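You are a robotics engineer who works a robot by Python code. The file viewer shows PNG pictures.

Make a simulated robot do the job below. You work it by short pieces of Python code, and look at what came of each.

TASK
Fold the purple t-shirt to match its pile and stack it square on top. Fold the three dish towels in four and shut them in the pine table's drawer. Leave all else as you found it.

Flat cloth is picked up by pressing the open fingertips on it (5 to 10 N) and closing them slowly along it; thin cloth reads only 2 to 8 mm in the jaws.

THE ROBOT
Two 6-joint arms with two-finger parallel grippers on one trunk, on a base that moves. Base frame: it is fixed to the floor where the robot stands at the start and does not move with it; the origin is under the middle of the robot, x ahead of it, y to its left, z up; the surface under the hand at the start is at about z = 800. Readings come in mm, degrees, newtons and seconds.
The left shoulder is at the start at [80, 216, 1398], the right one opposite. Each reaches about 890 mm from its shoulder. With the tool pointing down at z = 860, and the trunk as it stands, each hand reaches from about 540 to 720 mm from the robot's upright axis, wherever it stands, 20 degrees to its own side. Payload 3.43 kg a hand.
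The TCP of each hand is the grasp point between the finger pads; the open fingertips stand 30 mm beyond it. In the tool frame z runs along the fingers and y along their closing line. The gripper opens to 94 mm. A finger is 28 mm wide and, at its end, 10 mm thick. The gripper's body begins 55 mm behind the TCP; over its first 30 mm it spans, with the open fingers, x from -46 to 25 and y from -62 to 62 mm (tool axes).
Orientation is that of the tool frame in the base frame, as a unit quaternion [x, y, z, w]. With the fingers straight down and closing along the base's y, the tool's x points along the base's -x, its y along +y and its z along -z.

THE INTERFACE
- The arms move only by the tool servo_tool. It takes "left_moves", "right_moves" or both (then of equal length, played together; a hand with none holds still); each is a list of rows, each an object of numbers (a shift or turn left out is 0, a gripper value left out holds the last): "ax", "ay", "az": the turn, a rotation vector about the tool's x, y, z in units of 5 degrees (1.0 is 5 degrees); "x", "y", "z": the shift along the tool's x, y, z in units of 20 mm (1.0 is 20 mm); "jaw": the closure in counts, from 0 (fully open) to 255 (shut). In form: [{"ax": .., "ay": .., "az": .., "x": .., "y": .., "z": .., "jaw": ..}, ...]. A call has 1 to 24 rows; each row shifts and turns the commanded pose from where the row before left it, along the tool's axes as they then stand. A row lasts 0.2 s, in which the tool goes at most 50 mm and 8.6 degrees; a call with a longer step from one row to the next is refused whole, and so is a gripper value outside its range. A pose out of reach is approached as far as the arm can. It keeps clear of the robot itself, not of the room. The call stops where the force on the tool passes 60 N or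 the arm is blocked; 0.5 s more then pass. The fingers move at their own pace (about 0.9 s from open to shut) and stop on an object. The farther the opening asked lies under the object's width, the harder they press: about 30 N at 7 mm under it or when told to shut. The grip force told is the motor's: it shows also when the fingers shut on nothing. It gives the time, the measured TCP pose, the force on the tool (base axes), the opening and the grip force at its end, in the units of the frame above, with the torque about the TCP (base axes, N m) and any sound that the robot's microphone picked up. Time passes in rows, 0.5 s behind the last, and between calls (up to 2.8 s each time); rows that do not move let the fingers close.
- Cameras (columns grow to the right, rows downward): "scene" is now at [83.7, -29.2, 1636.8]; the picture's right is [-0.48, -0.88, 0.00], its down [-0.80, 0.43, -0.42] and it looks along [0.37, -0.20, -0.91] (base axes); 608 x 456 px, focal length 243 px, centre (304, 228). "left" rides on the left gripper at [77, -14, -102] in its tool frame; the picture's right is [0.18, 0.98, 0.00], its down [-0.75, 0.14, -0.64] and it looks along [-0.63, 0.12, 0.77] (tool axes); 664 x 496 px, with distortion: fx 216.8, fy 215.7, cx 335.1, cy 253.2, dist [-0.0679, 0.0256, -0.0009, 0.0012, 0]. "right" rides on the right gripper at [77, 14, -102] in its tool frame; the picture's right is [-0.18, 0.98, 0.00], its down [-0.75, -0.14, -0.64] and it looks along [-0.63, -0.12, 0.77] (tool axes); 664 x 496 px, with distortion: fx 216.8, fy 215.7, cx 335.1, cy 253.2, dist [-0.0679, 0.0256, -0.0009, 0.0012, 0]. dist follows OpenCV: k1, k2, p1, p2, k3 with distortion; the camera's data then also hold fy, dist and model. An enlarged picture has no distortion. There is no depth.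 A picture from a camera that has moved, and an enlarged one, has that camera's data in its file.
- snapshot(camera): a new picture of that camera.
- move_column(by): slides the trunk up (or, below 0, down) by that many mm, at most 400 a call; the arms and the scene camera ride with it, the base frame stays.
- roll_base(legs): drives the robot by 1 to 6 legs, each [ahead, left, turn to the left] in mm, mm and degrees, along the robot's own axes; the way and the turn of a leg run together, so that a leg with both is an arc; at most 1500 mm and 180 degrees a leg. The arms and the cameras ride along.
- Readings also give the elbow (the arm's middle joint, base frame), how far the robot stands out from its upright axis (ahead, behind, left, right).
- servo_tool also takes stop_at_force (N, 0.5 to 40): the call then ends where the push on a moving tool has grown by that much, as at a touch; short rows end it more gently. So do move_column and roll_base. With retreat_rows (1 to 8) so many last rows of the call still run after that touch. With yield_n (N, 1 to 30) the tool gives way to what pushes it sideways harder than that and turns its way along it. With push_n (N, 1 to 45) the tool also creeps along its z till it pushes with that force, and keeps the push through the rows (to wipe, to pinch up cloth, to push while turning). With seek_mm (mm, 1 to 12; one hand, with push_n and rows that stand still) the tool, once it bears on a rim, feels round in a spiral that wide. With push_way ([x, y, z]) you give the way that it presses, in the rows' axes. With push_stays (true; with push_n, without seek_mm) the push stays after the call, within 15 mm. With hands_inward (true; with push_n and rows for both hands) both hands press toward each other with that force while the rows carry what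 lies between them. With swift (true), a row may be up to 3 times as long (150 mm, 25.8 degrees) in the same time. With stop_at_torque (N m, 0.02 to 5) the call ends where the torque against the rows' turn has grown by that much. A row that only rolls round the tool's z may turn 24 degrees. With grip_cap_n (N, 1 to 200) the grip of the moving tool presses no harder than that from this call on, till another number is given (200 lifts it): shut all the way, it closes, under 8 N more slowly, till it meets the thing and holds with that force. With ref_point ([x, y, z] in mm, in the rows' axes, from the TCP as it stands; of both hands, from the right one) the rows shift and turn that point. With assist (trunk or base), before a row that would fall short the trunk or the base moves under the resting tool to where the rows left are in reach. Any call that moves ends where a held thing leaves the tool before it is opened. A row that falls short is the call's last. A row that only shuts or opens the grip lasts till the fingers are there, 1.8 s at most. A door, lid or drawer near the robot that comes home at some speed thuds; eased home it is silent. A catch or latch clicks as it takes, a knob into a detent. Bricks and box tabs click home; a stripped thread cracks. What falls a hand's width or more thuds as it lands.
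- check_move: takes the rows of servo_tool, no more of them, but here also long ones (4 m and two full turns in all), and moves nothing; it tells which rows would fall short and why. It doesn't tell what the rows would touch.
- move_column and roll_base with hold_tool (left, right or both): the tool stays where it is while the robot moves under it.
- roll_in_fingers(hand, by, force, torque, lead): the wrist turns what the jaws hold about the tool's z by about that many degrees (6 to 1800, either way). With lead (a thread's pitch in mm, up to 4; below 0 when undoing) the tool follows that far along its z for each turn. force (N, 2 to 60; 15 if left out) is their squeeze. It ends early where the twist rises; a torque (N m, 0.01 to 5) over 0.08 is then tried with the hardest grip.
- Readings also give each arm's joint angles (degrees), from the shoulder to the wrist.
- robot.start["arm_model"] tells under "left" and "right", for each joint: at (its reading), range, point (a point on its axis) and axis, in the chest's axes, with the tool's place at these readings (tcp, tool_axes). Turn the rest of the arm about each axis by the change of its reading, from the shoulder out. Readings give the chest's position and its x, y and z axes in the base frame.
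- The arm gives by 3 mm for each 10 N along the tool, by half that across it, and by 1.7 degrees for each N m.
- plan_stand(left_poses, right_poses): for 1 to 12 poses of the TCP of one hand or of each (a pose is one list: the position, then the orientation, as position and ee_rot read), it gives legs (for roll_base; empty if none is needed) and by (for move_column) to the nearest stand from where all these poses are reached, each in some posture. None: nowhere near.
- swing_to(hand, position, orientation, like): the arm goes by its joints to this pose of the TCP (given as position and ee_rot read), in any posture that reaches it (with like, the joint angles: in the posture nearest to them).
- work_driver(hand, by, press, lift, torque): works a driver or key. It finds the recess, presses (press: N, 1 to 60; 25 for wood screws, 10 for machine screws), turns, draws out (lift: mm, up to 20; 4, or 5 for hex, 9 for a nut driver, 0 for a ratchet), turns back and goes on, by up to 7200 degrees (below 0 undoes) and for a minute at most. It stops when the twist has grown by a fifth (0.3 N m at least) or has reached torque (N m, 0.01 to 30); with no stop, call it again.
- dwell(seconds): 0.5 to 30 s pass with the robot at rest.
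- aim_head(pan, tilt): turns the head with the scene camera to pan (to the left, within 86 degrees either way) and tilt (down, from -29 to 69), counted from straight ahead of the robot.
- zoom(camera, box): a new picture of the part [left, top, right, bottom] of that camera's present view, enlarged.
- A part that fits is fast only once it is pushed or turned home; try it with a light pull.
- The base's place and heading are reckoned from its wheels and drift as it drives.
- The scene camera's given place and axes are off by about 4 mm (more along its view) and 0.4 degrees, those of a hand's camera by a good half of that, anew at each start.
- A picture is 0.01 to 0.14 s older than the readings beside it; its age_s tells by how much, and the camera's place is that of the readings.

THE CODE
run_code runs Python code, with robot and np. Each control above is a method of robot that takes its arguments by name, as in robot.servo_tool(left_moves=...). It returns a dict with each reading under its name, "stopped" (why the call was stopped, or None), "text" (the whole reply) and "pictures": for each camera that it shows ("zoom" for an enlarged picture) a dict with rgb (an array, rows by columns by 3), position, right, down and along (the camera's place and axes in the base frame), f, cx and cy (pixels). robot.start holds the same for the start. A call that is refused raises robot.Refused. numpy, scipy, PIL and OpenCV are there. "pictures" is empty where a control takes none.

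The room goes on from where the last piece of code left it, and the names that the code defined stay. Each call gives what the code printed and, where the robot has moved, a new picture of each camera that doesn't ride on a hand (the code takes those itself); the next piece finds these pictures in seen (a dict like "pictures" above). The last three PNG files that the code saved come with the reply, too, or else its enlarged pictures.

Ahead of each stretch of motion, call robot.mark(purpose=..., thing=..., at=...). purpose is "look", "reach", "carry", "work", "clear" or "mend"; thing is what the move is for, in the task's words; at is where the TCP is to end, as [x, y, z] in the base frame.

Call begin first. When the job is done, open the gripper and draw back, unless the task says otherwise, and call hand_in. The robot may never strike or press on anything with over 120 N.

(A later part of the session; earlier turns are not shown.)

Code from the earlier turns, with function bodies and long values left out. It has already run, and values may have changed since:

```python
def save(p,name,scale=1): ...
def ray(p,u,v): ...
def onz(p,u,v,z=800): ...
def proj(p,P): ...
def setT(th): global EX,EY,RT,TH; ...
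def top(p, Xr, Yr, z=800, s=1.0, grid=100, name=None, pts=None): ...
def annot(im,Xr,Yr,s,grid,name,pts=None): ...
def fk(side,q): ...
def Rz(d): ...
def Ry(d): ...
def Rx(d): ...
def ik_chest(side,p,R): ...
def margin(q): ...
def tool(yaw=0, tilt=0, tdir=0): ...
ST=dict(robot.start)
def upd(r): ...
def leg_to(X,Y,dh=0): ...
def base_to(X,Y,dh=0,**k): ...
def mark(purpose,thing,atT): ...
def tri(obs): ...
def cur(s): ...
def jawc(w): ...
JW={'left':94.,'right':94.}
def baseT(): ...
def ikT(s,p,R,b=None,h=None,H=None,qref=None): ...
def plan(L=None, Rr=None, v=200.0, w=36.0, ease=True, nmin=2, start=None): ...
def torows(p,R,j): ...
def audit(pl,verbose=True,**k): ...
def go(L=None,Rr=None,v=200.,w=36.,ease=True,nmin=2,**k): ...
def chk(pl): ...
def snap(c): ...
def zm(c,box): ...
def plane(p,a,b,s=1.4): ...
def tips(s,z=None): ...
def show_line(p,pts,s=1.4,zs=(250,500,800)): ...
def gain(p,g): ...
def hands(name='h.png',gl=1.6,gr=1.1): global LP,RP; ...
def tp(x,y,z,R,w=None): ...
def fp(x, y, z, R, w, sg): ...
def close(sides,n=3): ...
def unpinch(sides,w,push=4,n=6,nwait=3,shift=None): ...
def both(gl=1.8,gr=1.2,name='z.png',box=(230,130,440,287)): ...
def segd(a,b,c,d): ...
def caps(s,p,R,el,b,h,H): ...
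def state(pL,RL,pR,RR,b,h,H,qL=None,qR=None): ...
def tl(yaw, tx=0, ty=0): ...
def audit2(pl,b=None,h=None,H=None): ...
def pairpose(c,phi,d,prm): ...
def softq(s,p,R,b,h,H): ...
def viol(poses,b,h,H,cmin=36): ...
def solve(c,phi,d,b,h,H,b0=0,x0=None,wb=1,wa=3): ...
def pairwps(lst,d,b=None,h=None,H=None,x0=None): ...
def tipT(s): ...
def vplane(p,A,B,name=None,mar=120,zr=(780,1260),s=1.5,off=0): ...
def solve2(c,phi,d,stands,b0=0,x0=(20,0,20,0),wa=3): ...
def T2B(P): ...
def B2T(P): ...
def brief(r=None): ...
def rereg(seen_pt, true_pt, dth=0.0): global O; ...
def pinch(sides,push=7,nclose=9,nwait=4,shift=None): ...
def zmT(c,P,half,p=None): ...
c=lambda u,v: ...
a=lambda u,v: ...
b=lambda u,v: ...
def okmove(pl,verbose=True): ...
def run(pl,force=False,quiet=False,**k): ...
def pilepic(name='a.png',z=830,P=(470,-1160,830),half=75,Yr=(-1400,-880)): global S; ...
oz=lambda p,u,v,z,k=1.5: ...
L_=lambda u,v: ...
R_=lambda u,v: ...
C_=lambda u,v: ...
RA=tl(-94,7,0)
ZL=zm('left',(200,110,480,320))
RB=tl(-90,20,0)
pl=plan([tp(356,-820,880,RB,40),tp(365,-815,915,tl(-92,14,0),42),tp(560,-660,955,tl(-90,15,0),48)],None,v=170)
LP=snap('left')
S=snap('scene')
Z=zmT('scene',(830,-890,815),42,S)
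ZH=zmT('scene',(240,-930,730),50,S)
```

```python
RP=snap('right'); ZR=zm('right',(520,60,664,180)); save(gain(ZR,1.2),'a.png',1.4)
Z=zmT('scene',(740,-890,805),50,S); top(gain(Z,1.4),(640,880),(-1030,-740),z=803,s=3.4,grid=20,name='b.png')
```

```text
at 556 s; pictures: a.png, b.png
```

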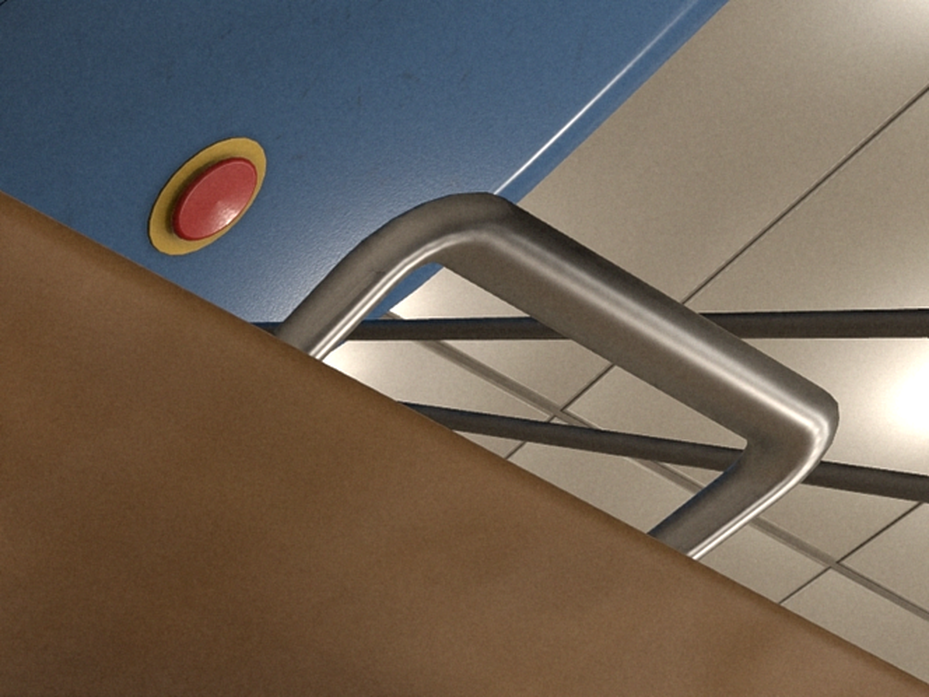

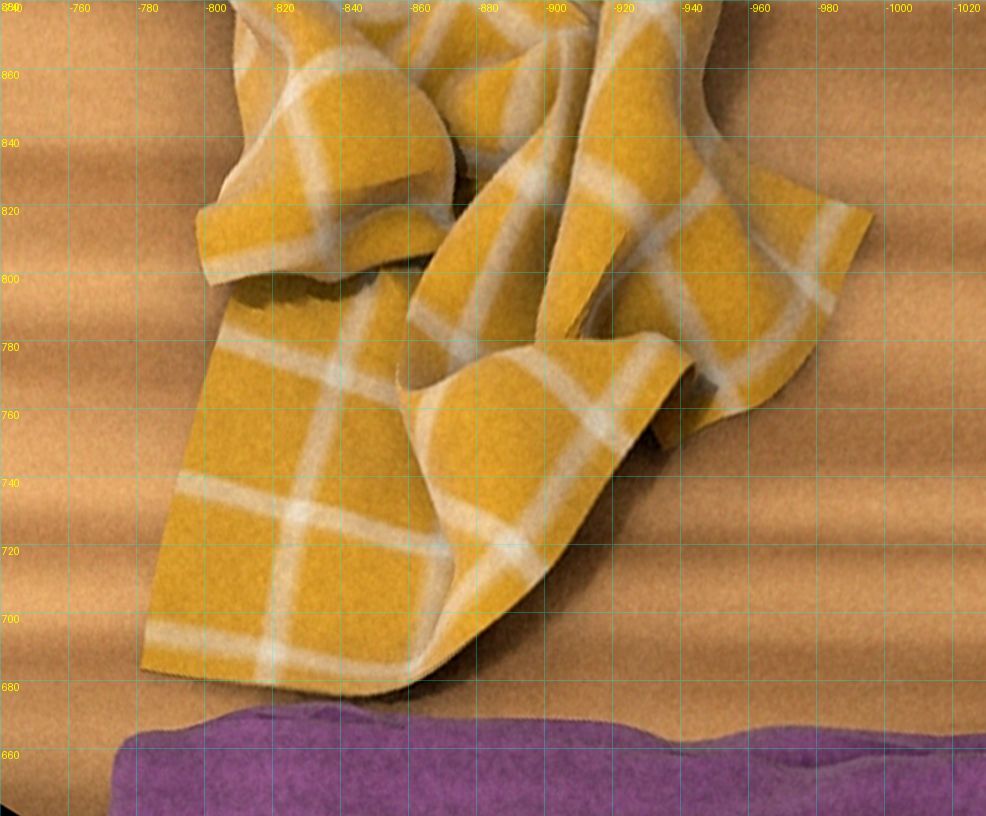

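```python
print('bend near wall',tri([(ZR,470/1.4,215/1.4),(ZH,612/1.5,192/1.5)]))
print('bend left',tri([(ZR,800/1.4,425/1.4),(ZH,362/1.5,362/1.5)]))
for z in (710,720,730,740): print(z,oz(ZH,490,285,z),oz(ZR,640,325,z,1.4),oz(ZH,312,292,z),oz(ZH,578,110,z))
qL=np.array(ST['left_joint angles']); qR=np.array(ST['right_joint angles'])
for b in ((100,-830),(110,-800)):
  for h in (0,-8):
    l=tp(700,-808,806,tl(-12,6,0)); r_=tp(797,-972,806,tool(60,18,-20))
    print(b,h,state(l[0],l[1],r_[0],r_[1],np.array(b),h,1430,qL,qR))
```

```text
bend near wall (array([  253.6, -1012.6,   728.6]), [0.4, 0.4])
bend left (array([ 254. , -895.5,  723.5]), [0.2, 0.2])
710 [ 253. -954.  710.] [ 251. -938.  710.] [ 288. -892.  710.] [  290. -1022.   710.]
720 [ 252. -953.  720.] [ 253. -949.  720.] [ 287. -892.  720.] [  289. -1020.   720.]
730 [ 251. -952.  730.] [ 254. -959.  730.] [ 285. -891.  730.] [  287. -1018.   730.]
740 [ 250. -951.  740.] [ 256. -970.  740.] [ 284. -891.  740.] [  286. -1017.   740.]
(100, -830) 0 None
(100, -830) -8 None
(110, -800) 0 (np.float64(21.6), np.float64(11.0), 28, array([-25.,  34.,   0.,  42.,  -3., -71.,  13.]), array([ -7.,  39.,   0.,  31., -10., -54., -48.]))
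(110, -800) -8 None
at 556 s; pictures: none, as the robot has not moved
```

```python
RA=tool(-100,10,-100); RB=tool(152,24,-28)
for b in ((105,-800),(105,-830),(105,-770)):
  for h in (0,-6,6):
    l=tp(706,-806,806,RA); r_=tp(805,-975,806,RB)
    print(b,h,state(l[0],l[1],r_[0],r_[1],np.array(b),h,1430,qL,qR))
```

```text
(105, -800) 0 (np.float64(-1.1), np.float64(5.2), 44, array([-19.,  46.,   0.,  19.,  11., -64., -86.]), array([  -9.,   41.,    0.,   25.,  -19.,  -48., -132.]))
(105, -800) -6 None
(105, -800) 6 None
(105, -830) 0 None
(105, -830) -6 None
(105, -830) 6 None
(105, -770) 0 None
(105, -770) -6 None
(105, -770) 6 None
at 556 s; pictures: none, as the robot has not moved
```

```python
RA=tool(-100,6,-100); RB=tool(152,18,-28)
for H in (1370,1330):
 for b in ((115,-800),(115,-840),(115,-880)):
  for h in (0,):
    l=tp(706,-806,806,RA); r_=tp(805,-975,806,RB)
    l2=tp(706,-806,900,RA); r2=tp(805,-975,900,RB)
    s2=state(l2[0],l2[1],r2[0],r2[1],np.array(b),h,H,qL,qR)
    print(H,b,h,state(l[0],l[1],r_[0],r_[1],np.array(b),h,H,qL,qR),s2 and s2[:3])
```

```text
1370 (115, -800) 0 (np.float64(29.2), np.float64(29.9), 44, array([-21.,  35.,   0.,  52.,   6., -86., -79.]), array([  -8.,   35.,    0.,   50.,  -11.,  -70., -142.])) (np.float64(12.1), np.float64(26.8), 44)
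1370 (115, -840) 0 (np.float64(26.6), np.float64(26.7), 44, array([-17.,  32.,   0.,  57.,   6., -88., -83.]), array([ -12.,   37.,    0.,   47.,  -12.,  -70., -137.])) (np.float64(10.0), np.float64(27.3), 44)
1370 (115, -880) 0 (np.float64(24.6), np.float64(21.6), 44, array([-13.,  30.,   0.,  61.,   6., -90., -87.]), array([ -16.,   40.,    0.,   42.,  -13.,  -69., -133.])) (np.float64(8.3), np.float64(28.0), 44)
1330 (115, -800) 0 (np.float64(21.3), np.float64(28.6), 44, array([-21.,  34.,   0.,  61.,   6., -94., -79.]), array([  -8.,   34.,    0.,   59.,  -11.,  -78., -143.])) (np.float64(5.8), np.float64(20.9), 44)
1330 (115, -840) 0 (np.float64(19.1), np.float64(32.9), 44, array([-17.,  31.,   0.,  66.,   6., -96., -82.]), array([ -12.,   35.,    0.,   57.,  -12.,  -78., -139.])) (np.float64(3.7), np.float64(21.0), 44)
1330 (115, -880) 0 (np.float64(17.3), np.float64(32.7), 44, array([-13.,  29.,   0.,  69.,   6., -98., -86.]), array([ -16.,   37.,    0.,   53.,  -13.,  -77., -135.])) (np.float64(2.1), np.float64(21.6), 44)
at 556 s; pictures: none, as the robot has not moved
```

```python
mark('reach','yellow dish towel',[706,-806,836])
r=base_to(112,-830,0); brief(r)
RA=tool(-100,12,-100); RB=tool(152,20,-28)
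pl=plan([tp(600,-620,955,tl(-95,14,-5),40),tp(706,-800,945,RA,36)],[tp(700,-1040,945,tool(110,16,-10),44),tp(803,-975,945,RB,36)],v=220,w=42); audit(pl); audit2(pl); print(okmove(pl))
```

```text
t 557.6 stopped None base [ 112.3 -830.1] 0.4 H 1430.3
  left tip [ 445.5 -441.5  954.7] F [ 0.3  0.7 -1.2] w 48.6 gf 0.0 q [  34  -14    0  131    1 -102  -92]
  right tip [  625.7 -1046.9   912.2] F [ 1.  -0.8  1. ] w 49.0 gf 0.1 q [   3   10    0   98    3 -104  -63]
 audit left rows 13 margin (np.float64(9.4), 9, array([  -6.,   13.,    0.,  102.,    7., -106.,  -89.])) elbow z 1066 jump 10 end q [ -15.   32.    0.   70.   12. -101.  -83.]
 audit right rows 13 margin (np.float64(11.1), 0, array([   2.,   10.,    0.,   98.,    3., -104.,  -63.])) elbow z 1080 jump 7 end q [ -11.   33.    0.   67.  -13.  -84. -141.]
 clearance [308, 311, 314, 315, 315, 315, 315, 315, 279, 233, 185, 134, 81, 58]
True
at 558 s; pictures: scene
```

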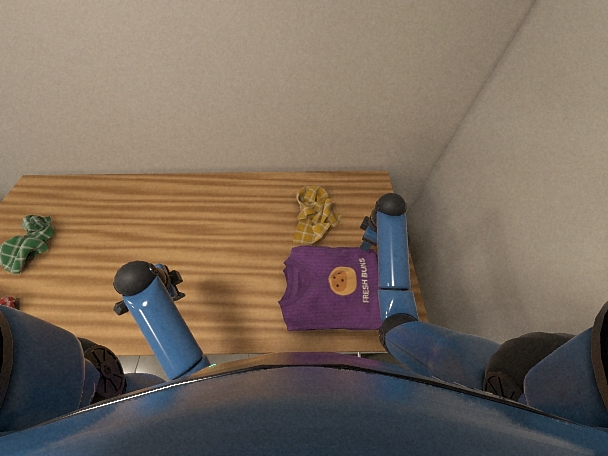

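```python
run(pl,quiet=True)
r=upd(robot.move_column(by=-60)); brief(r)
hands('h.png',1.7,1.2)
top(gain(LP,1.7),(640,800),(-900,-740),z=803,s=5,grid=20,name='a.png')
top(gain(RP,1.2),(720,880),(-1050,-890),z=803,s=5,grid=20,name='b.png')
```

```text
t 562.1 stopped None base [ 112.3 -830.2] 0.4 H 1370.1
  left tip [ 705.7 -799.6  885.9] F [1.5 0.6 0.5] w 36.8 gf 0.1 q [ -15   33    0   70   12 -101  -83]
  right tip [ 803.4 -974.8  886.3] F [-0.8 -0.2  0.8] w 36.0 gf 0.0 q [ -11   34    0   66  -12  -84 -141]
at 562 s; pictures: scene, h.png, a.png, b.png
```

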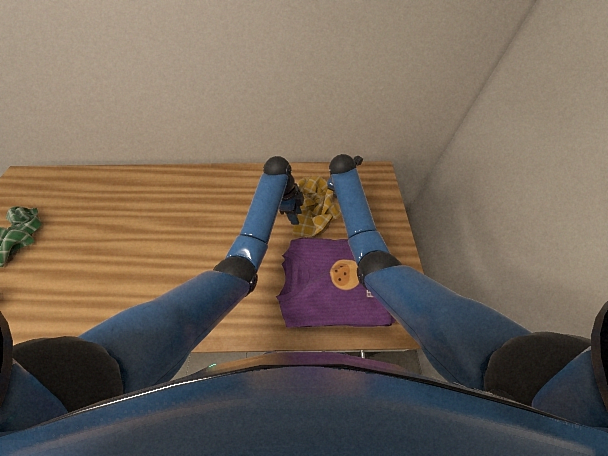

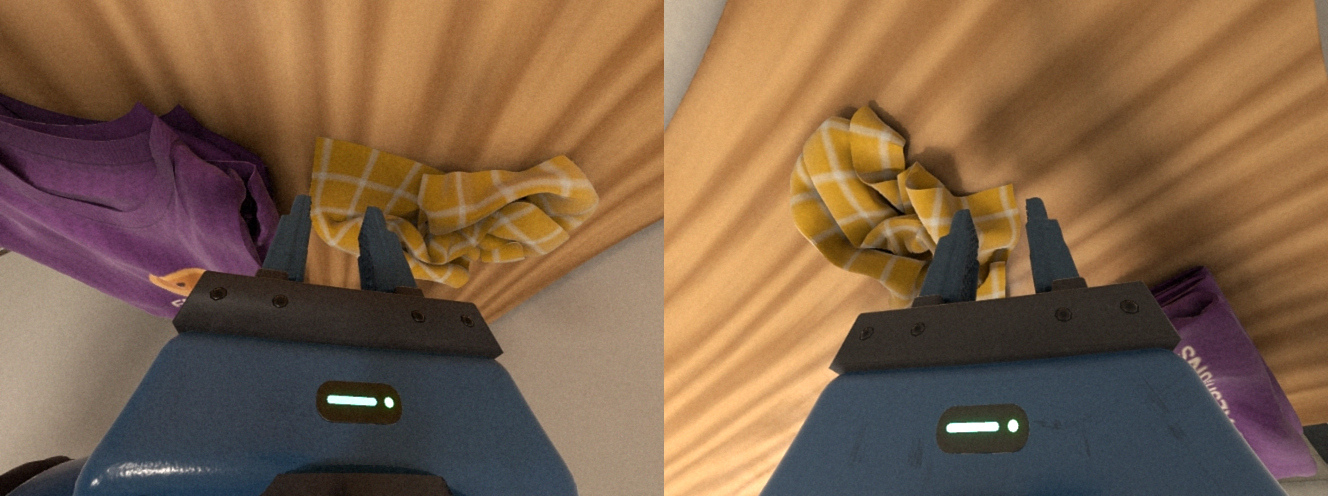

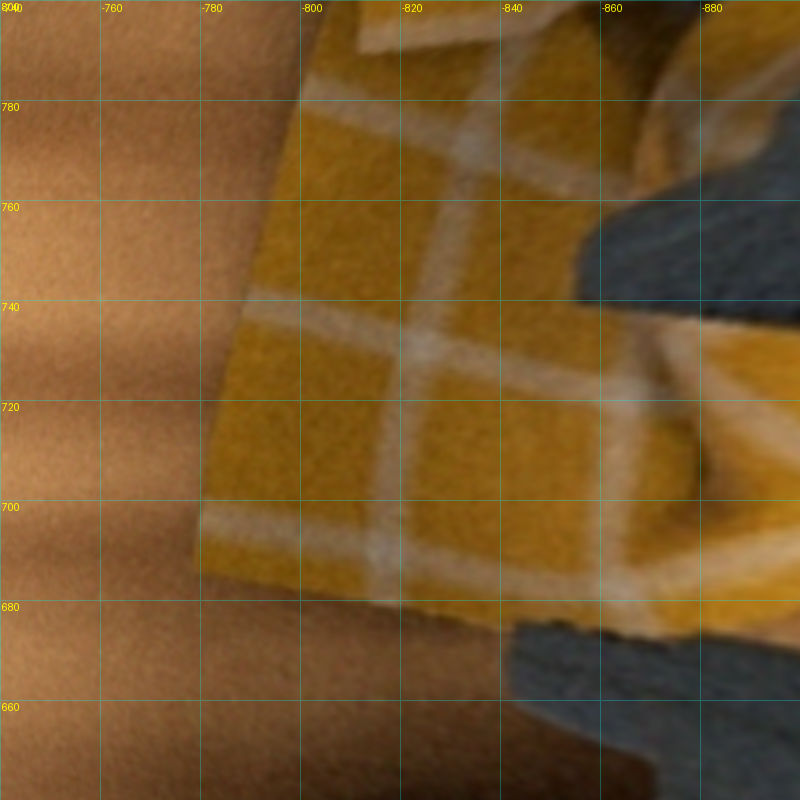

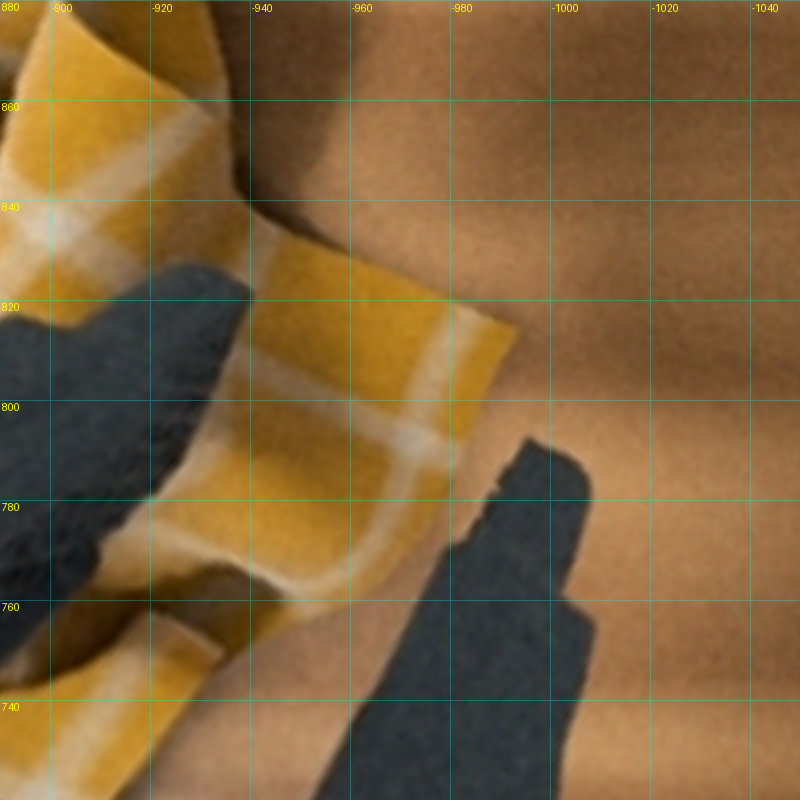

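```python
RA=tool(-100,4,-100); RB=tool(156,12,-24)
pl=plan([tp(705,-801,840,RA,32),tp(705,-801,808,RA,32)],[tp(807,-966,842,RB,32),tp(807,-966,810,RB,32)],v=110); audit(pl); audit2(pl)
run(pl,quiet=True)
pinch(['left','right'],push=7,nclose=8)
both(1.9,1.3)
```

```text
audit left rows 5 margin (np.float64(13.6), 0, array([ -15.,   32.,    0.,   70.,   12., -101.,  -83.])) elbow z 1083 jump 4 end q [-19.  33.   0.  56.   4. -88. -82.]
 audit right rows 5 margin (np.float64(19.4), 5, array([  -9.,   42.,    0.,   39.,   -7.,  -71., -144.])) elbow z 1088 jump 8 end q [  -9.   42.    0.   39.   -7.  -71. -144.]
 clearance [58, 54, 48, 47, 47, 47]
t 568.6 stopped None base [ 112.3 -830.2] 0.4 H 1370.1
  left tip [ 705.4 -801.9  802.3] F [1.3 1.5 6.2] w 0.0 gf 23.5 q [-19  34   0  53   4 -86 -81]
  right tip [ 807.9 -966.5  804.1] F [0.6 0.3 6.8] w 1.8 gf 30.0 q [  -9   44    0   35   -7  -69 -144]
at 569 s; pictures: scene, z.png
```

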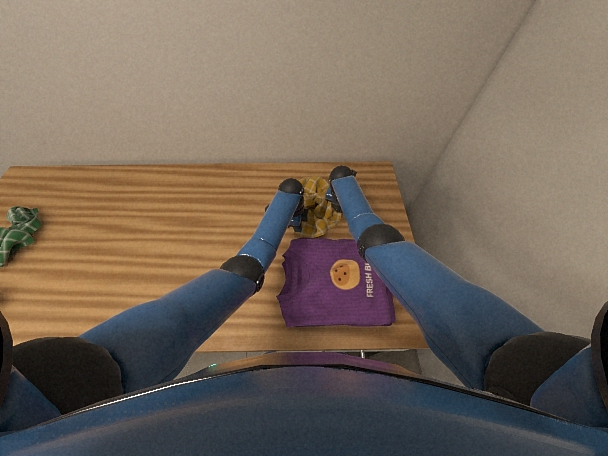

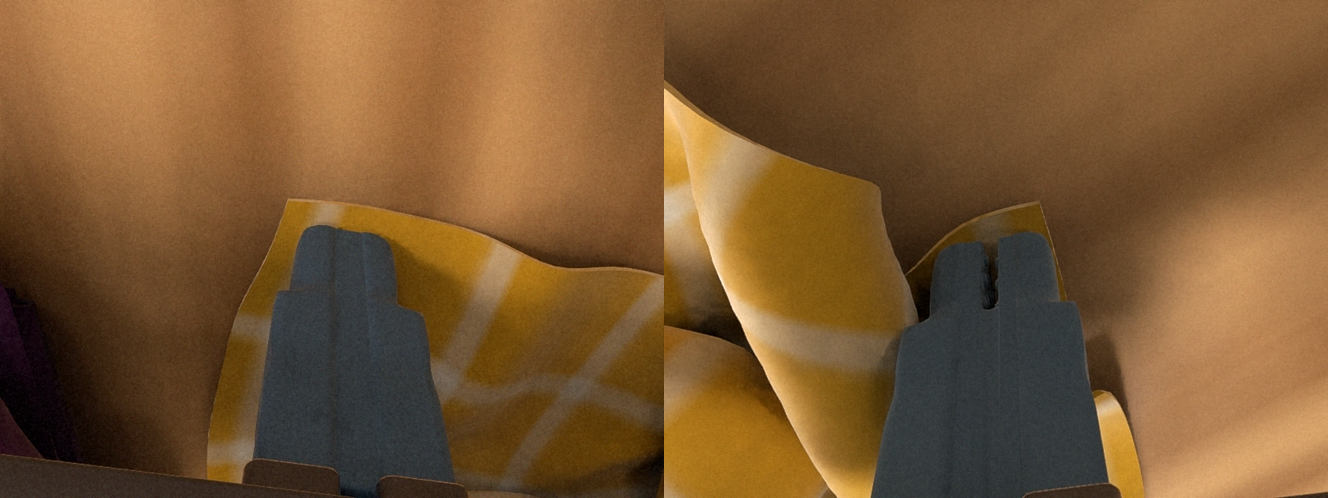

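```python
LP=snap('left'); ZL=zm('left',(230,130,440,287)); print(oz(ZL,288,200,803,1.0))
mark('mend','yellow dish towel',[720,-806,833])
pl=plan([tp(708,-802,816,RA,10),tp(722,-806,816,RA,50),tp(722,-806,807,RA,50)],None,v=40); audit(pl); audit2(pl)
run(pl,quiet=True)
pinch(['left'],push=7,nclose=11,nwait=3)
both(1.9,1.3)
```

```text
[ 696. -780.  803.]
 audit left rows 6 margin (np.float64(25.7), 2, array([-19.,  33.,   0.,  57.,   4., -89., -82.])) elbow z 1086 jump 4 end q [-19.  37.   0.  48.   4. -85. -82.]
 clearance [46, 46, 46, 43, 38, 37, 37]
  (pinch stopped: stopped in row 13 (left hand): the held thing left the tool; the commanded pose is now the measured one )
t 578.0 stopped None base [ 112.3 -830.2] 0.4 H 1370.1
  left tip [ 722.3 -805.9  802.3] F [-0.2  0.8  7.2] w 2.4 gf 29.7 q [-19  39   0  44   4 -83 -82]
  right tip [ 808.7 -966.3  804.2] F [1.6 0.4 3.5] w 1.8 gf 29.5 q [  -9   44    0   34   -7  -68 -144]
at 578 s; pictures: scene, z.png
```

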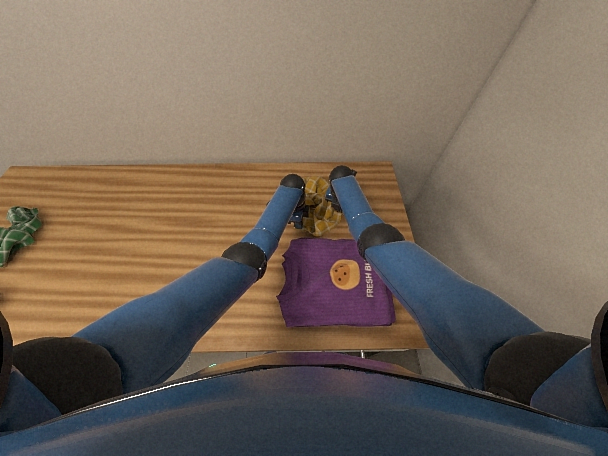

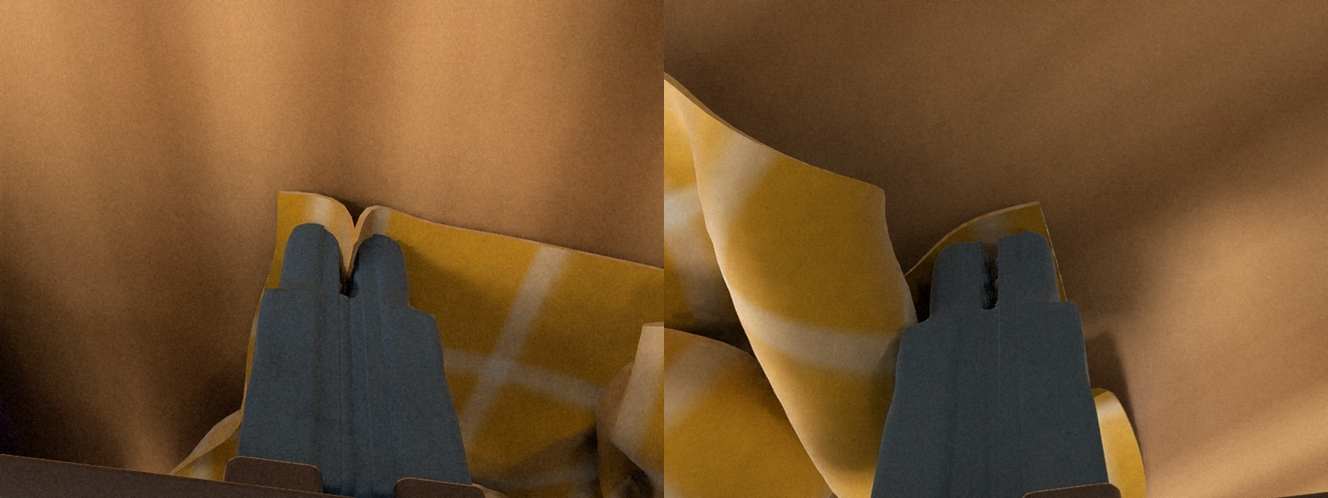

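```python
mark('carry','yellow dish towel',[780,-700,950])
RA=tool(-95,14,-10); RB=tool(115,16,-5)
pl=plan([tp(728,-803,835,tool(-100,6,-60)),tp(752,-765,885,tool(-97,12,-20)),tp(775,-722,930,RA)],[tp(808,-967,836,tool(152,13,-22)),tp(800,-972,885,tool(135,15,-12)),tp(790,-975,930,RB)],v=110,w=40); audit(pl); audit2(pl)
run(pl)
hands('h.png',1.7,1.2)
S=snap('scene'); Z=zmT('scene',(830,-860,860),60,S); save(gain(Z,1.5),'a.png',1.5)
```

```text
audit left rows 9 margin (np.float64(19.1), 9, array([-11.,  33.,   0.,  77.,  -0., -96., -85.])) elbow z 1077 jump 7 end q [-11.  33.   0.  77.  -0. -96. -85.]
 audit right rows 9 margin (np.float64(16.3), 0, array([  -9.,   43.,    0.,   36.,   -7.,  -69., -144.])) elbow z 1084 jump 7 end q [  -8.   32.    0.   77.   -4.  -94. -108.]
 clearance [36, 38, 43, 53, 68, 85, 101, 117, 134, 142]
t 580.3 stopped None base [ 112.3 -830.2] 0.4 H 1370.1
  left tip [ 775.  -721.8  926.3] F [ 0.7 -0.1 -0.4] w 2.4 gf 29.8 q [-11  33   0  76   0 -95 -84]
  right tip [ 790.  -974.9  929.2] F [-0.7 -1.4 -1.8] w 1.8 gf 30.2 q [  -7   33    0   76   -4  -94 -108]
  err left [ 0.2  0.3 -3.7] 0.4
  err right [ 0.1  0.2 -0.8] 0.1
at 581 s; pictures: scene, h.png, a.png
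```

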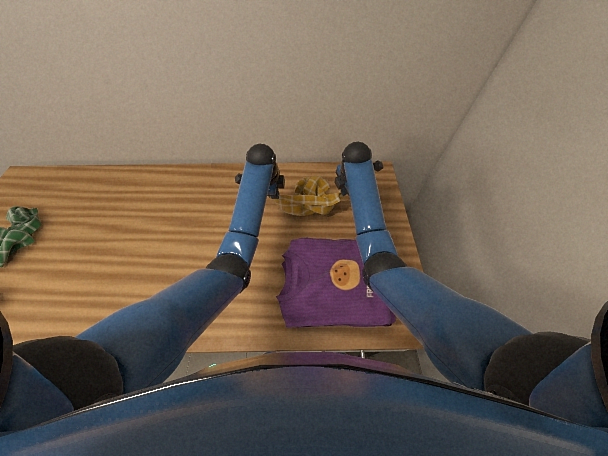

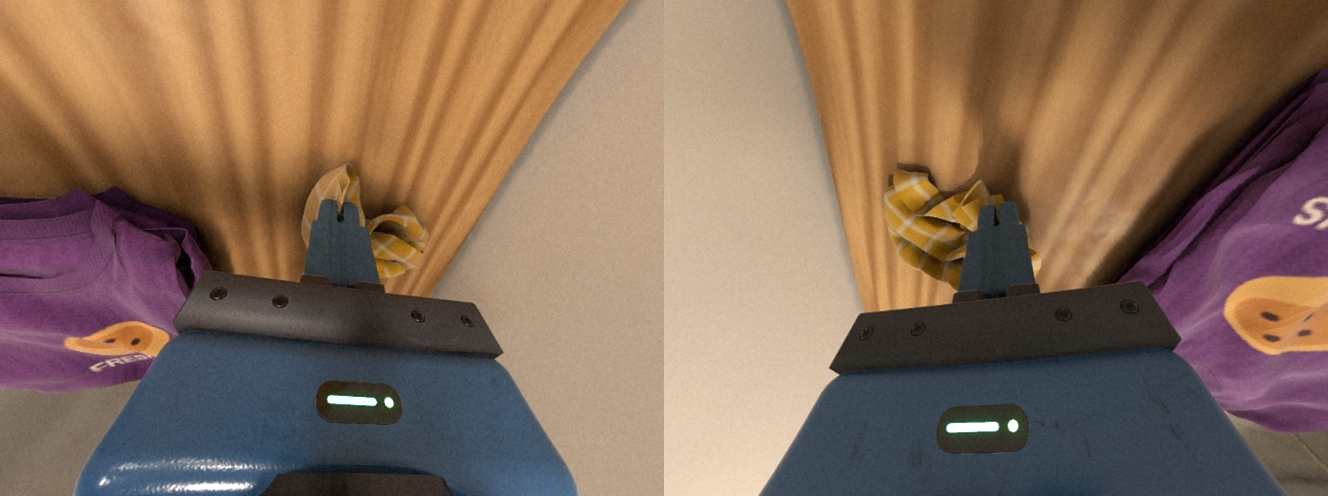

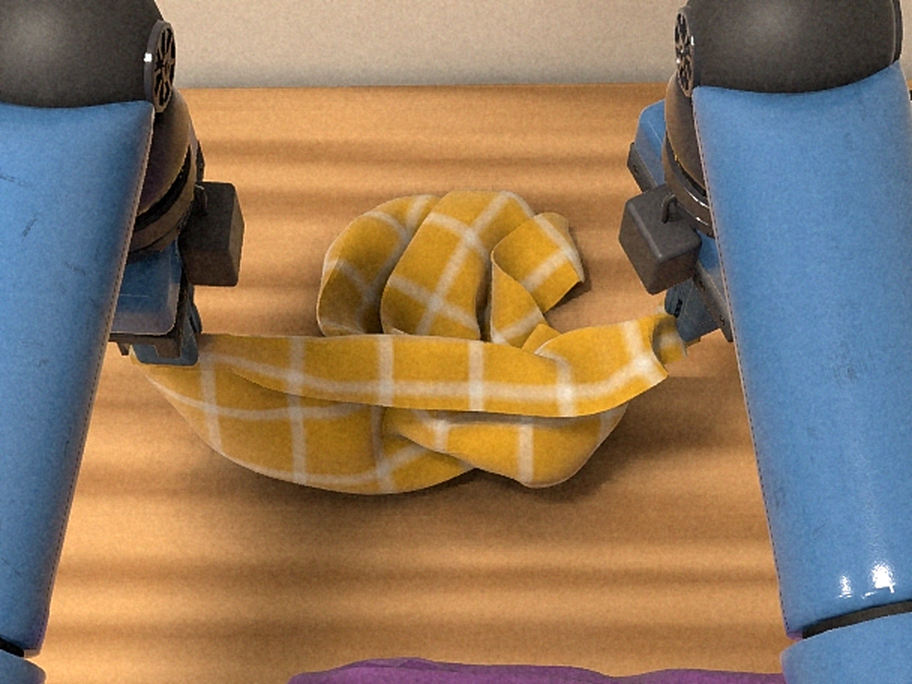

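```python
RA=tl(-90,38,0); RB=tl(90,38,0)
pl=plan([tp(800,-700,1000,tl(-92,26,0)),tp(815,-683,1100,RA)],[tp(805,-972,1000,tl(100,27,0)),tp(815,-975,1100,RB)],v=170,w=40); audit(pl); audit2(pl)
run(pl,quiet=True)
r=base_to(105,-240,0); brief(r)
hands('h.png',1.7,1.2)
S=snap('scene'); Z=zmT('scene',(815,-280,950),90,S); save(gain(Z,1.5),'a.png',1.5)
```

```text
audit left rows 7 margin (np.float64(18.3), 7, array([ -9.,  34.,   0., 101.,  -5., -97., -84.])) elbow z 1081 jump 5 end q [ -9.  34.   0. 101.  -5. -97. -84.]
 audit right rows 7 margin (np.float64(18.0), 7, array([ -8.,  33.,   0., 101.,  -5., -97., -84.])) elbow z 1079 jump 5 end q [ -8.  33.   0. 101.  -5. -97. -84.]
 clearance [143, 149, 159, 168, 176, 185, 193, 196]
t 587.0 stopped None base [  97.1 -225.8] 0.6 H 1370.1
  left tip [ 801.6  -83.5 1102.1] F [ 0.7 -5.   0.3] w 2.4 gf 29.2 q [ -9  34   0 100  -5 -96 -84]
  right tip [ 802.5 -372.5 1100.7] F [-0.2  5.3  0.7] w 1.8 gf 30.0 q [ -8  34   0 101  -4 -97 -84]
at 588 s; pictures: scene, h.png, a.png
```

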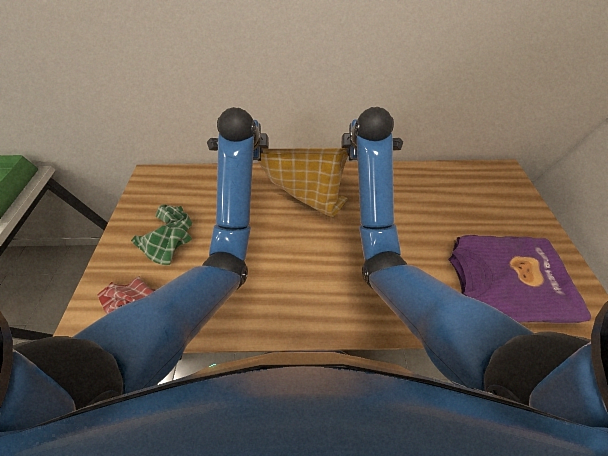

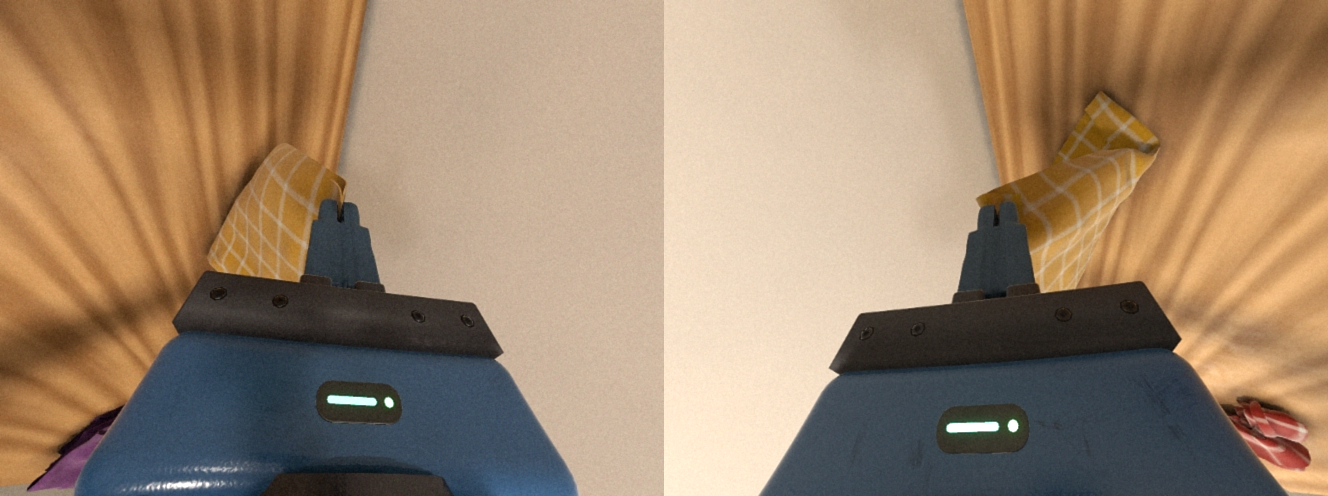

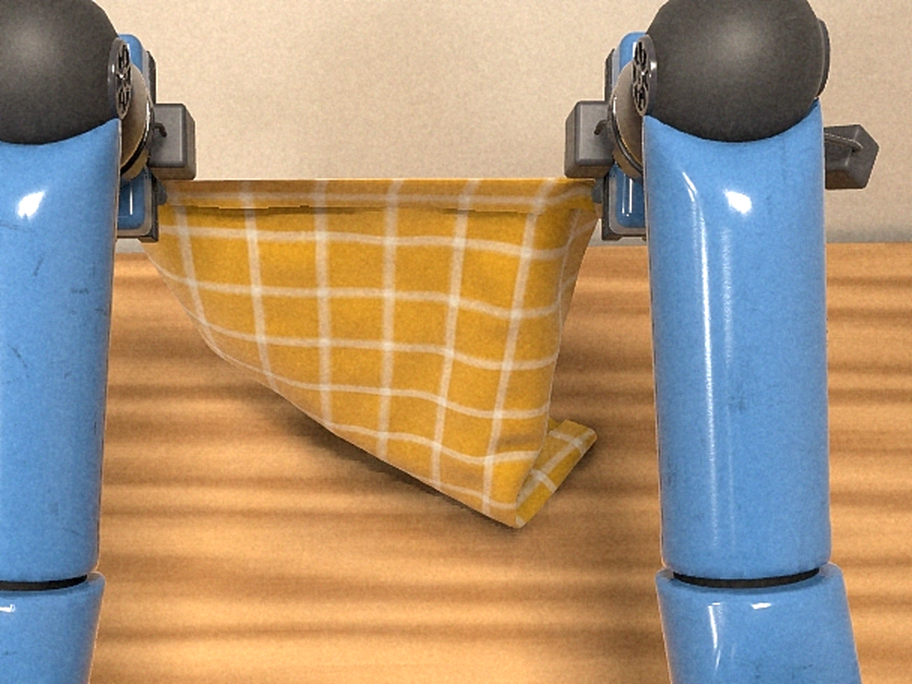

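```python
RA=tl(-90,22,0); RB=tl(90,22,0)
pl=plan([tp(720,-87,1090,tl(-90,32,0)),tp(640,-88,1020,RA)],[tp(720,-369,1090,tl(90,32,0)),tp(640,-369,1020,RB)],v=200,w=40); audit(pl); audit2(pl)
mark('work','yellow dish towel',[200,-88,1048])
run(pl,quiet=True)
r=base_to(-340,-228,0); brief(r)
hands('h.png',1.7,1.2)
S=snap('scene'); Z=zmT('scene',(200,-228,800),95,S); save(gain(Z,1.5),'a.png',1.5)
```

```text
audit left rows 6 margin (np.float64(0.1), 5, array([ -12.,   19.,    0.,  120.,   -5., -115.,  -81.])) elbow z 1034 jump 6 end q [ -12.   17.    0.  120.   -5. -115.  -81.]
 audit right rows 6 margin (np.float64(-0.4), 5, array([ -10.,   18.,    0.,  121.,   -5., -115.,  -82.])) elbow z 1032 jump 6 end q [ -10.   16.    0.  121.   -4. -115.  -82.]
 clearance [194, 191, 187, 186, 185, 185, 185]
 audit left rows 6 margin (np.float64(0.1), 5, array([ -12.,   19.,    0.,  120.,   -5., -115.,  -81.])) elbow z 1034 jump 6 end q [ -12.   17.    0.  120.   -5. -115.  -81.]
 audit right rows 6 margin (np.float64(-0.4), 5, array([ -10.,   18.,    0.,  121.,   -5., -115.,  -82.])) elbow z 1032 jump 6 end q [ -10.   16.    0.  121.   -4. -115.  -82.]
Traceback (most recent call last):
  File "code190", line 4, in <module>
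    run(pl,quiet=True)
    ~~~^^^^^^^^^^^^^^^
  File "code151", line 10, in run
    r=_run0(pl,force=force,quiet=quiet,**k)
  File "code11", line 58, in run
    audit(pl); raise Exception('audit failed')
               ^^^^^^^^^^^^^^^^^^^^^^^^^^^^^^^
Exception: audit failed
at 588 s; pictures: scene
```

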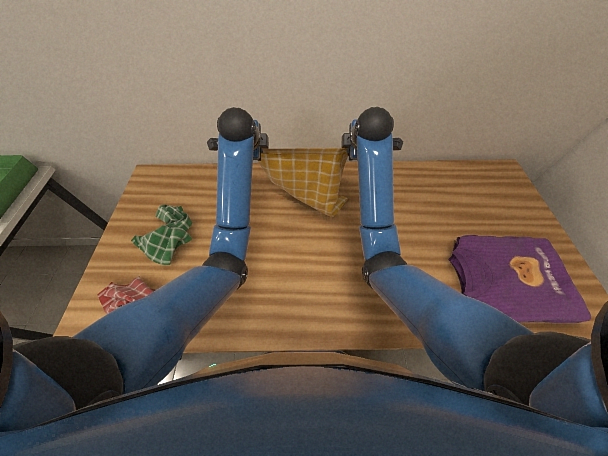

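```python
RA=tl(-90,25,0); RB=tl(90,25,0)
pl=plan([tp(725,-87,1060,tl(-90,34,0)),tp(645,-88,970,RA)],[tp(725,-369,1060,tl(90,34,0)),tp(645,-369,970,RB)],v=200,w=40); audit(pl); audit2(pl)
run(pl,quiet=True)
r=base_to(-345,-228,0); brief(r)
hands('h.png',1.7,1.2)
S=snap('scene'); Z=zmT('scene',(200,-228,800),95,S); save(gain(Z,1.5),'a.png',1.5)
```

```text
audit left rows 7 margin (np.float64(11.1), 5, array([ -12.,   16.,    0.,  116.,   -6., -104.,  -81.])) elbow z 1021 jump 5 end q [ -13.   11.    0.  116.   -5. -103.  -80.]
 audit right rows 7 margin (np.float64(10.7), 5, array([ -10.,   15.,    0.,  117.,   -5., -104.,  -82.])) elbow z 1020 jump 5 end q [ -10.   10.    0.  117.   -5. -103.  -81.]
 clearance [194, 192, 188, 186, 186, 185, 185, 185]
t 593.7 stopped None base [-361.7 -230. ] 0.5 H 1370.1
  left tip [188.8 -92.  969. ] F [ 0.8  0.5 -1.1] w 2.4 gf 30.4 q [ -12   11    0  116   -5 -103  -80]
  right tip [ 187.3 -373.9  969.7] F [-1.8  0.8  2.3] w 1.8 gf 29.8 q [ -11   10    0  118   -5 -103  -81]
at 595 s; pictures: scene, h.png, a.png
```

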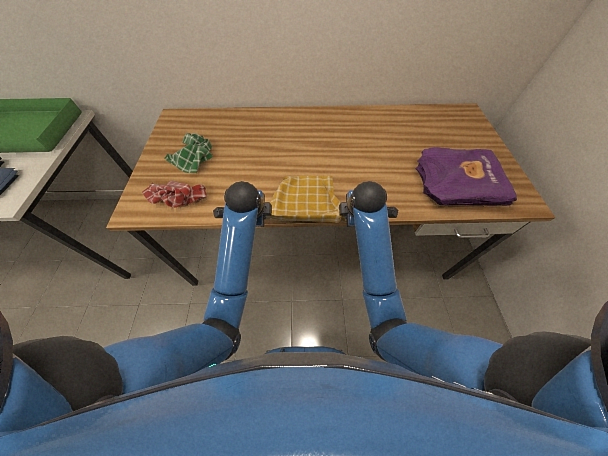

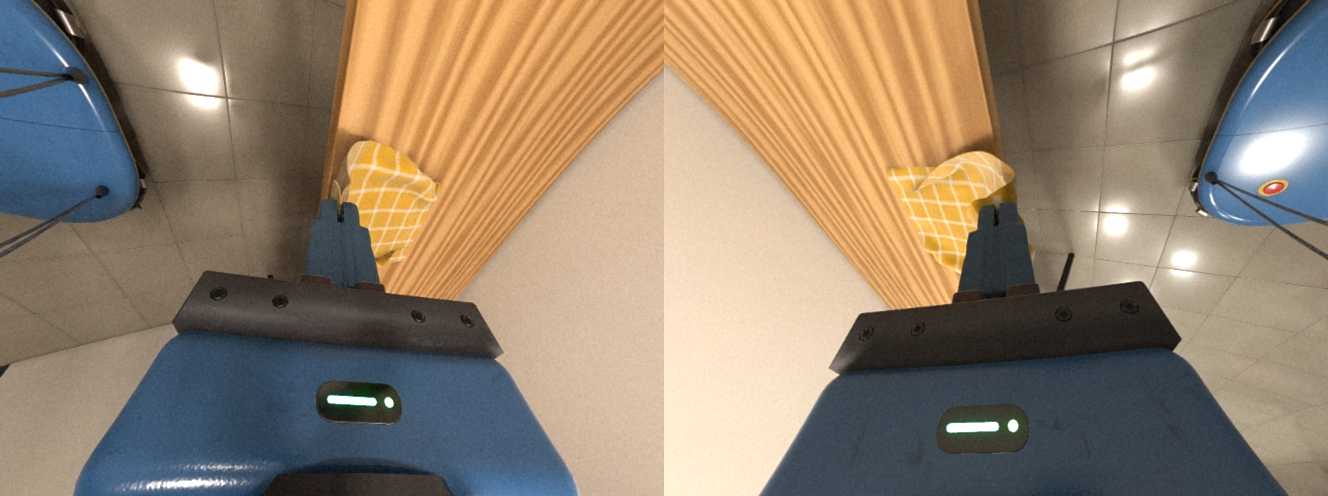

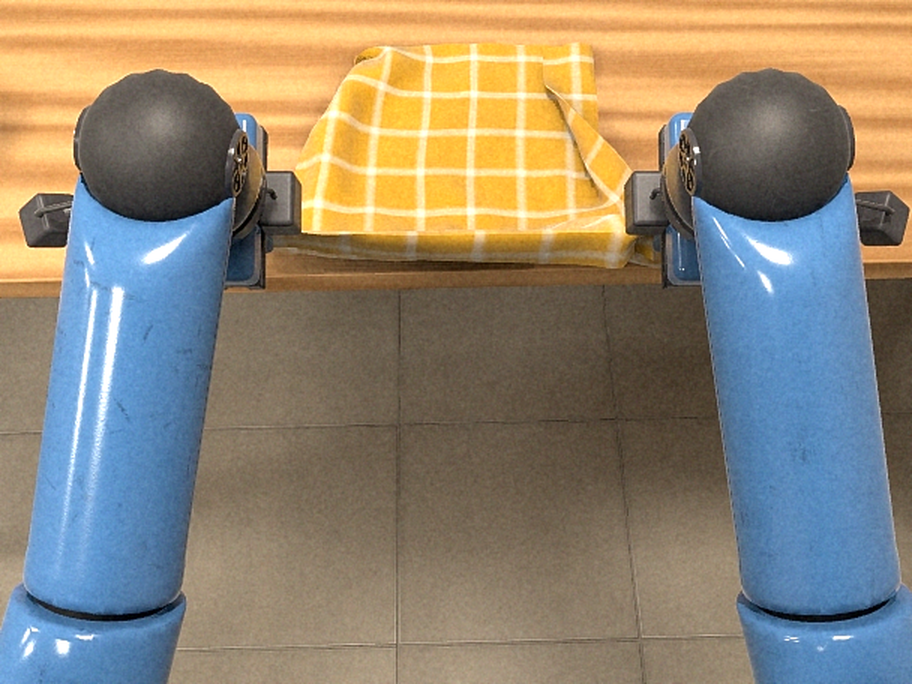

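```python
RA=tl(-90,60,0); RB=tl(90,60,0)
pl=plan([tp(205,-91,1100,tl(-90,42,0)),tp(235,-91,1250,RA)],[tp(205,-374,1100,tl(90,42,0)),tp(235,-374,1250,RB)],v=200,w=40); audit(pl); audit2(pl)
run(pl)
hands('h.png',1.7,1.2)
S=snap('scene'); Z=zmT('scene',(235,-232,1020),110,S); save(gain(Z,1.5),'a.png',1.5)
```

```text
audit left rows 8 margin (np.float64(9.1), 6, array([ -14.,   23.,    0.,  135.,  -11., -106.,  -85.])) elbow z 1021 jump 5 end q [ -14.   29.    0.  136.  -12. -105.  -86.]
 audit right rows 8 margin (np.float64(8.7), 6, array([ -12.,   23.,    0.,  136.,  -11., -106.,  -85.])) elbow z 1020 jump 5 end q [ -12.   28.    0.  137.  -12. -106.  -87.]
 clearance [186, 186, 187, 187, 187, 187, 187, 187, 187]
t 597.1 stopped None base [-361.8 -230. ] 0.5 H 1370.1
  left tip [ 232.7  -91.6 1251.3] F [-0.  -1.6 -0.6] w 2.4 gf 29.8 q [ -14   29    0  137  -13 -106  -86]
  right tip [ 232.8 -373.8 1251. ] F [-1.6  1.3  0.4] w 1.8 gf 30.3 q [ -12   28    0  138  -12 -106  -87]
  err left [-2.3 -0.6  1.3] 0.0
  err right [-2.3  0.2  0.9] 0.3
at 598 s; pictures: scene, h.png, a.png
```

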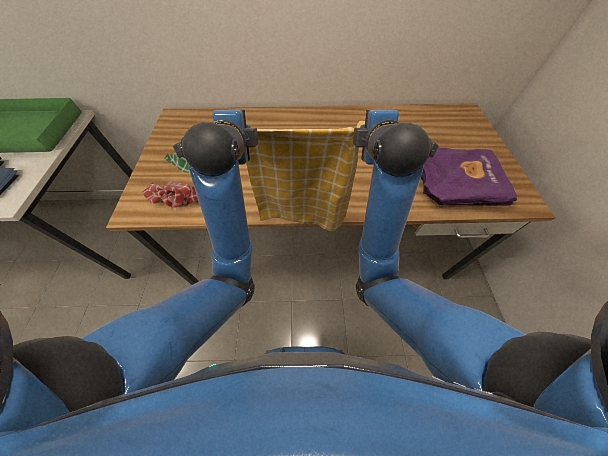

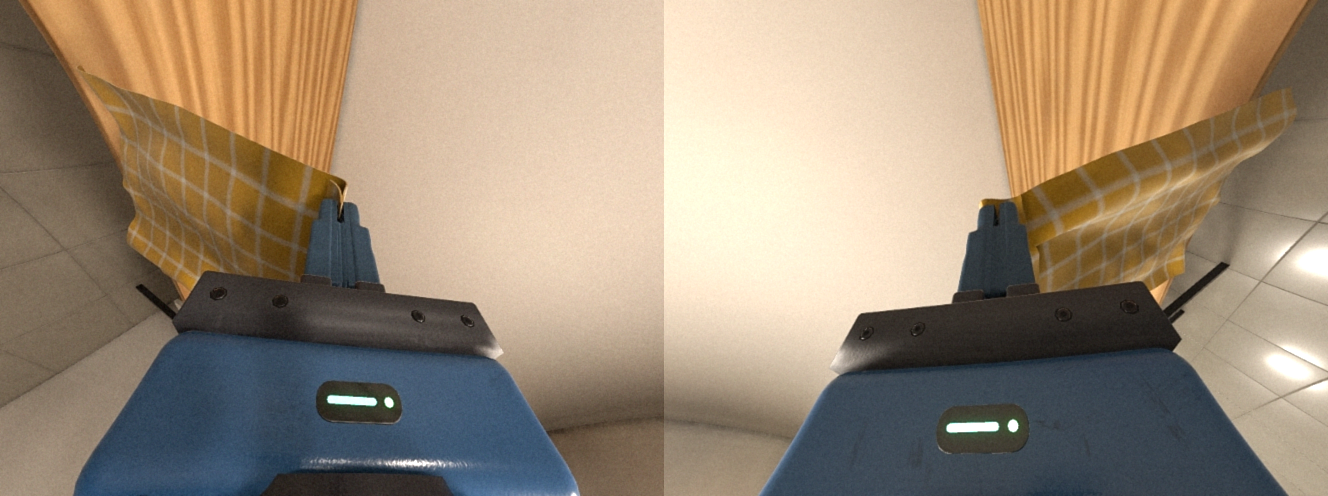

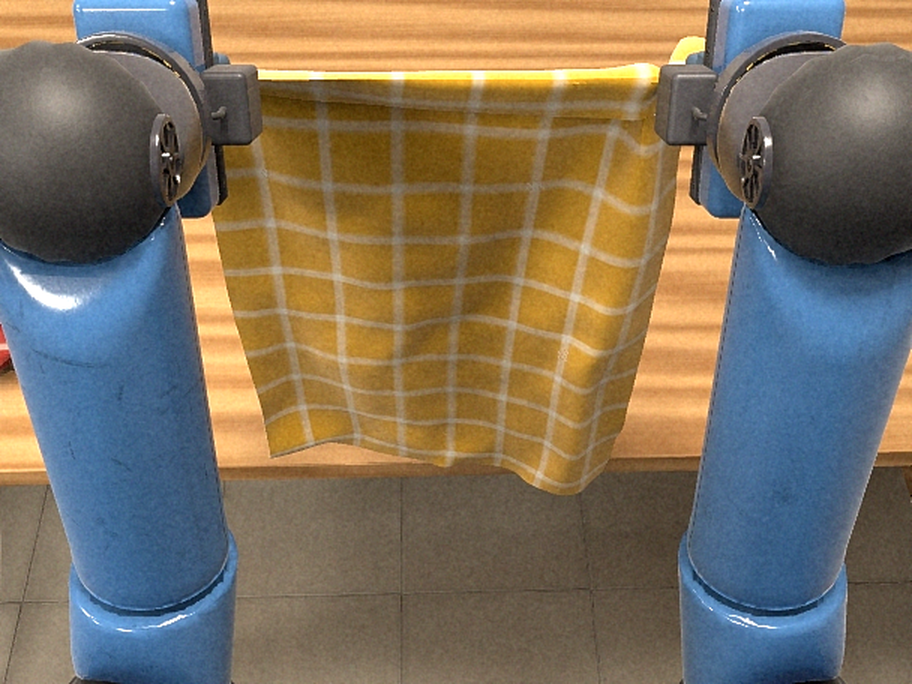

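```python
RA=tl(-90,16,0); RB=tl(90,16,0)
pl=plan([tp(225,-91,1100,tl(-90,42,0)),tp(238,-91,925,RA)],[tp(225,-374,1100,tl(90,42,0)),tp(238,-374,925,RB)],v=220,w=42); audit(pl); audit2(pl)
mark('work','yellow dish towel',[712,-91,954])
run(pl,quiet=True)
r=base_to(118,-230,0.3); brief(r)
hands('h.png',1.7,1.2)
S=snap('scene'); Z=zmT('scene',(520,-232,810),95,S); top(gain(Z,1.4),(270,760),(-480,20),z=802,s=1.9,grid=50,name='a.png')
```

```text
audit left rows 9 margin (np.float64(9.1), 0, array([ -15.,   29.,    0.,  137.,  -13., -106.,  -86.])) elbow z 1034 jump 9 end q [ -10.   21.    0.   96.   -3. -100.  -81.]
 audit right rows 9 margin (np.float64(9.1), 0, array([ -12.,   28.,    0.,  138.,  -12., -106.,  -87.])) elbow z 1033 jump 9 end q [  -8.   20.    0.   97.   -2. -101.  -82.]
 clearance [186, 186, 187, 187, 187, 187, 187, 187, 187, 187]
t 605.9 stopped None base [ 116.6 -235.1] 0.6 H 1370.1
  left tip [713.4 -88.9 925.1] F [ 0.7 -0.6 -0.8] w 2.4 gf 30.0 q [ -10   20    0   96   -3 -100  -81]
  right tip [ 712.9 -370.8  924.7] F [-0.8 -0.5 -0.2] w 1.8 gf 30.2 q [  -9   20    0   97   -2 -101  -82]
at 606 s; pictures: scene, h.png, a.png
```

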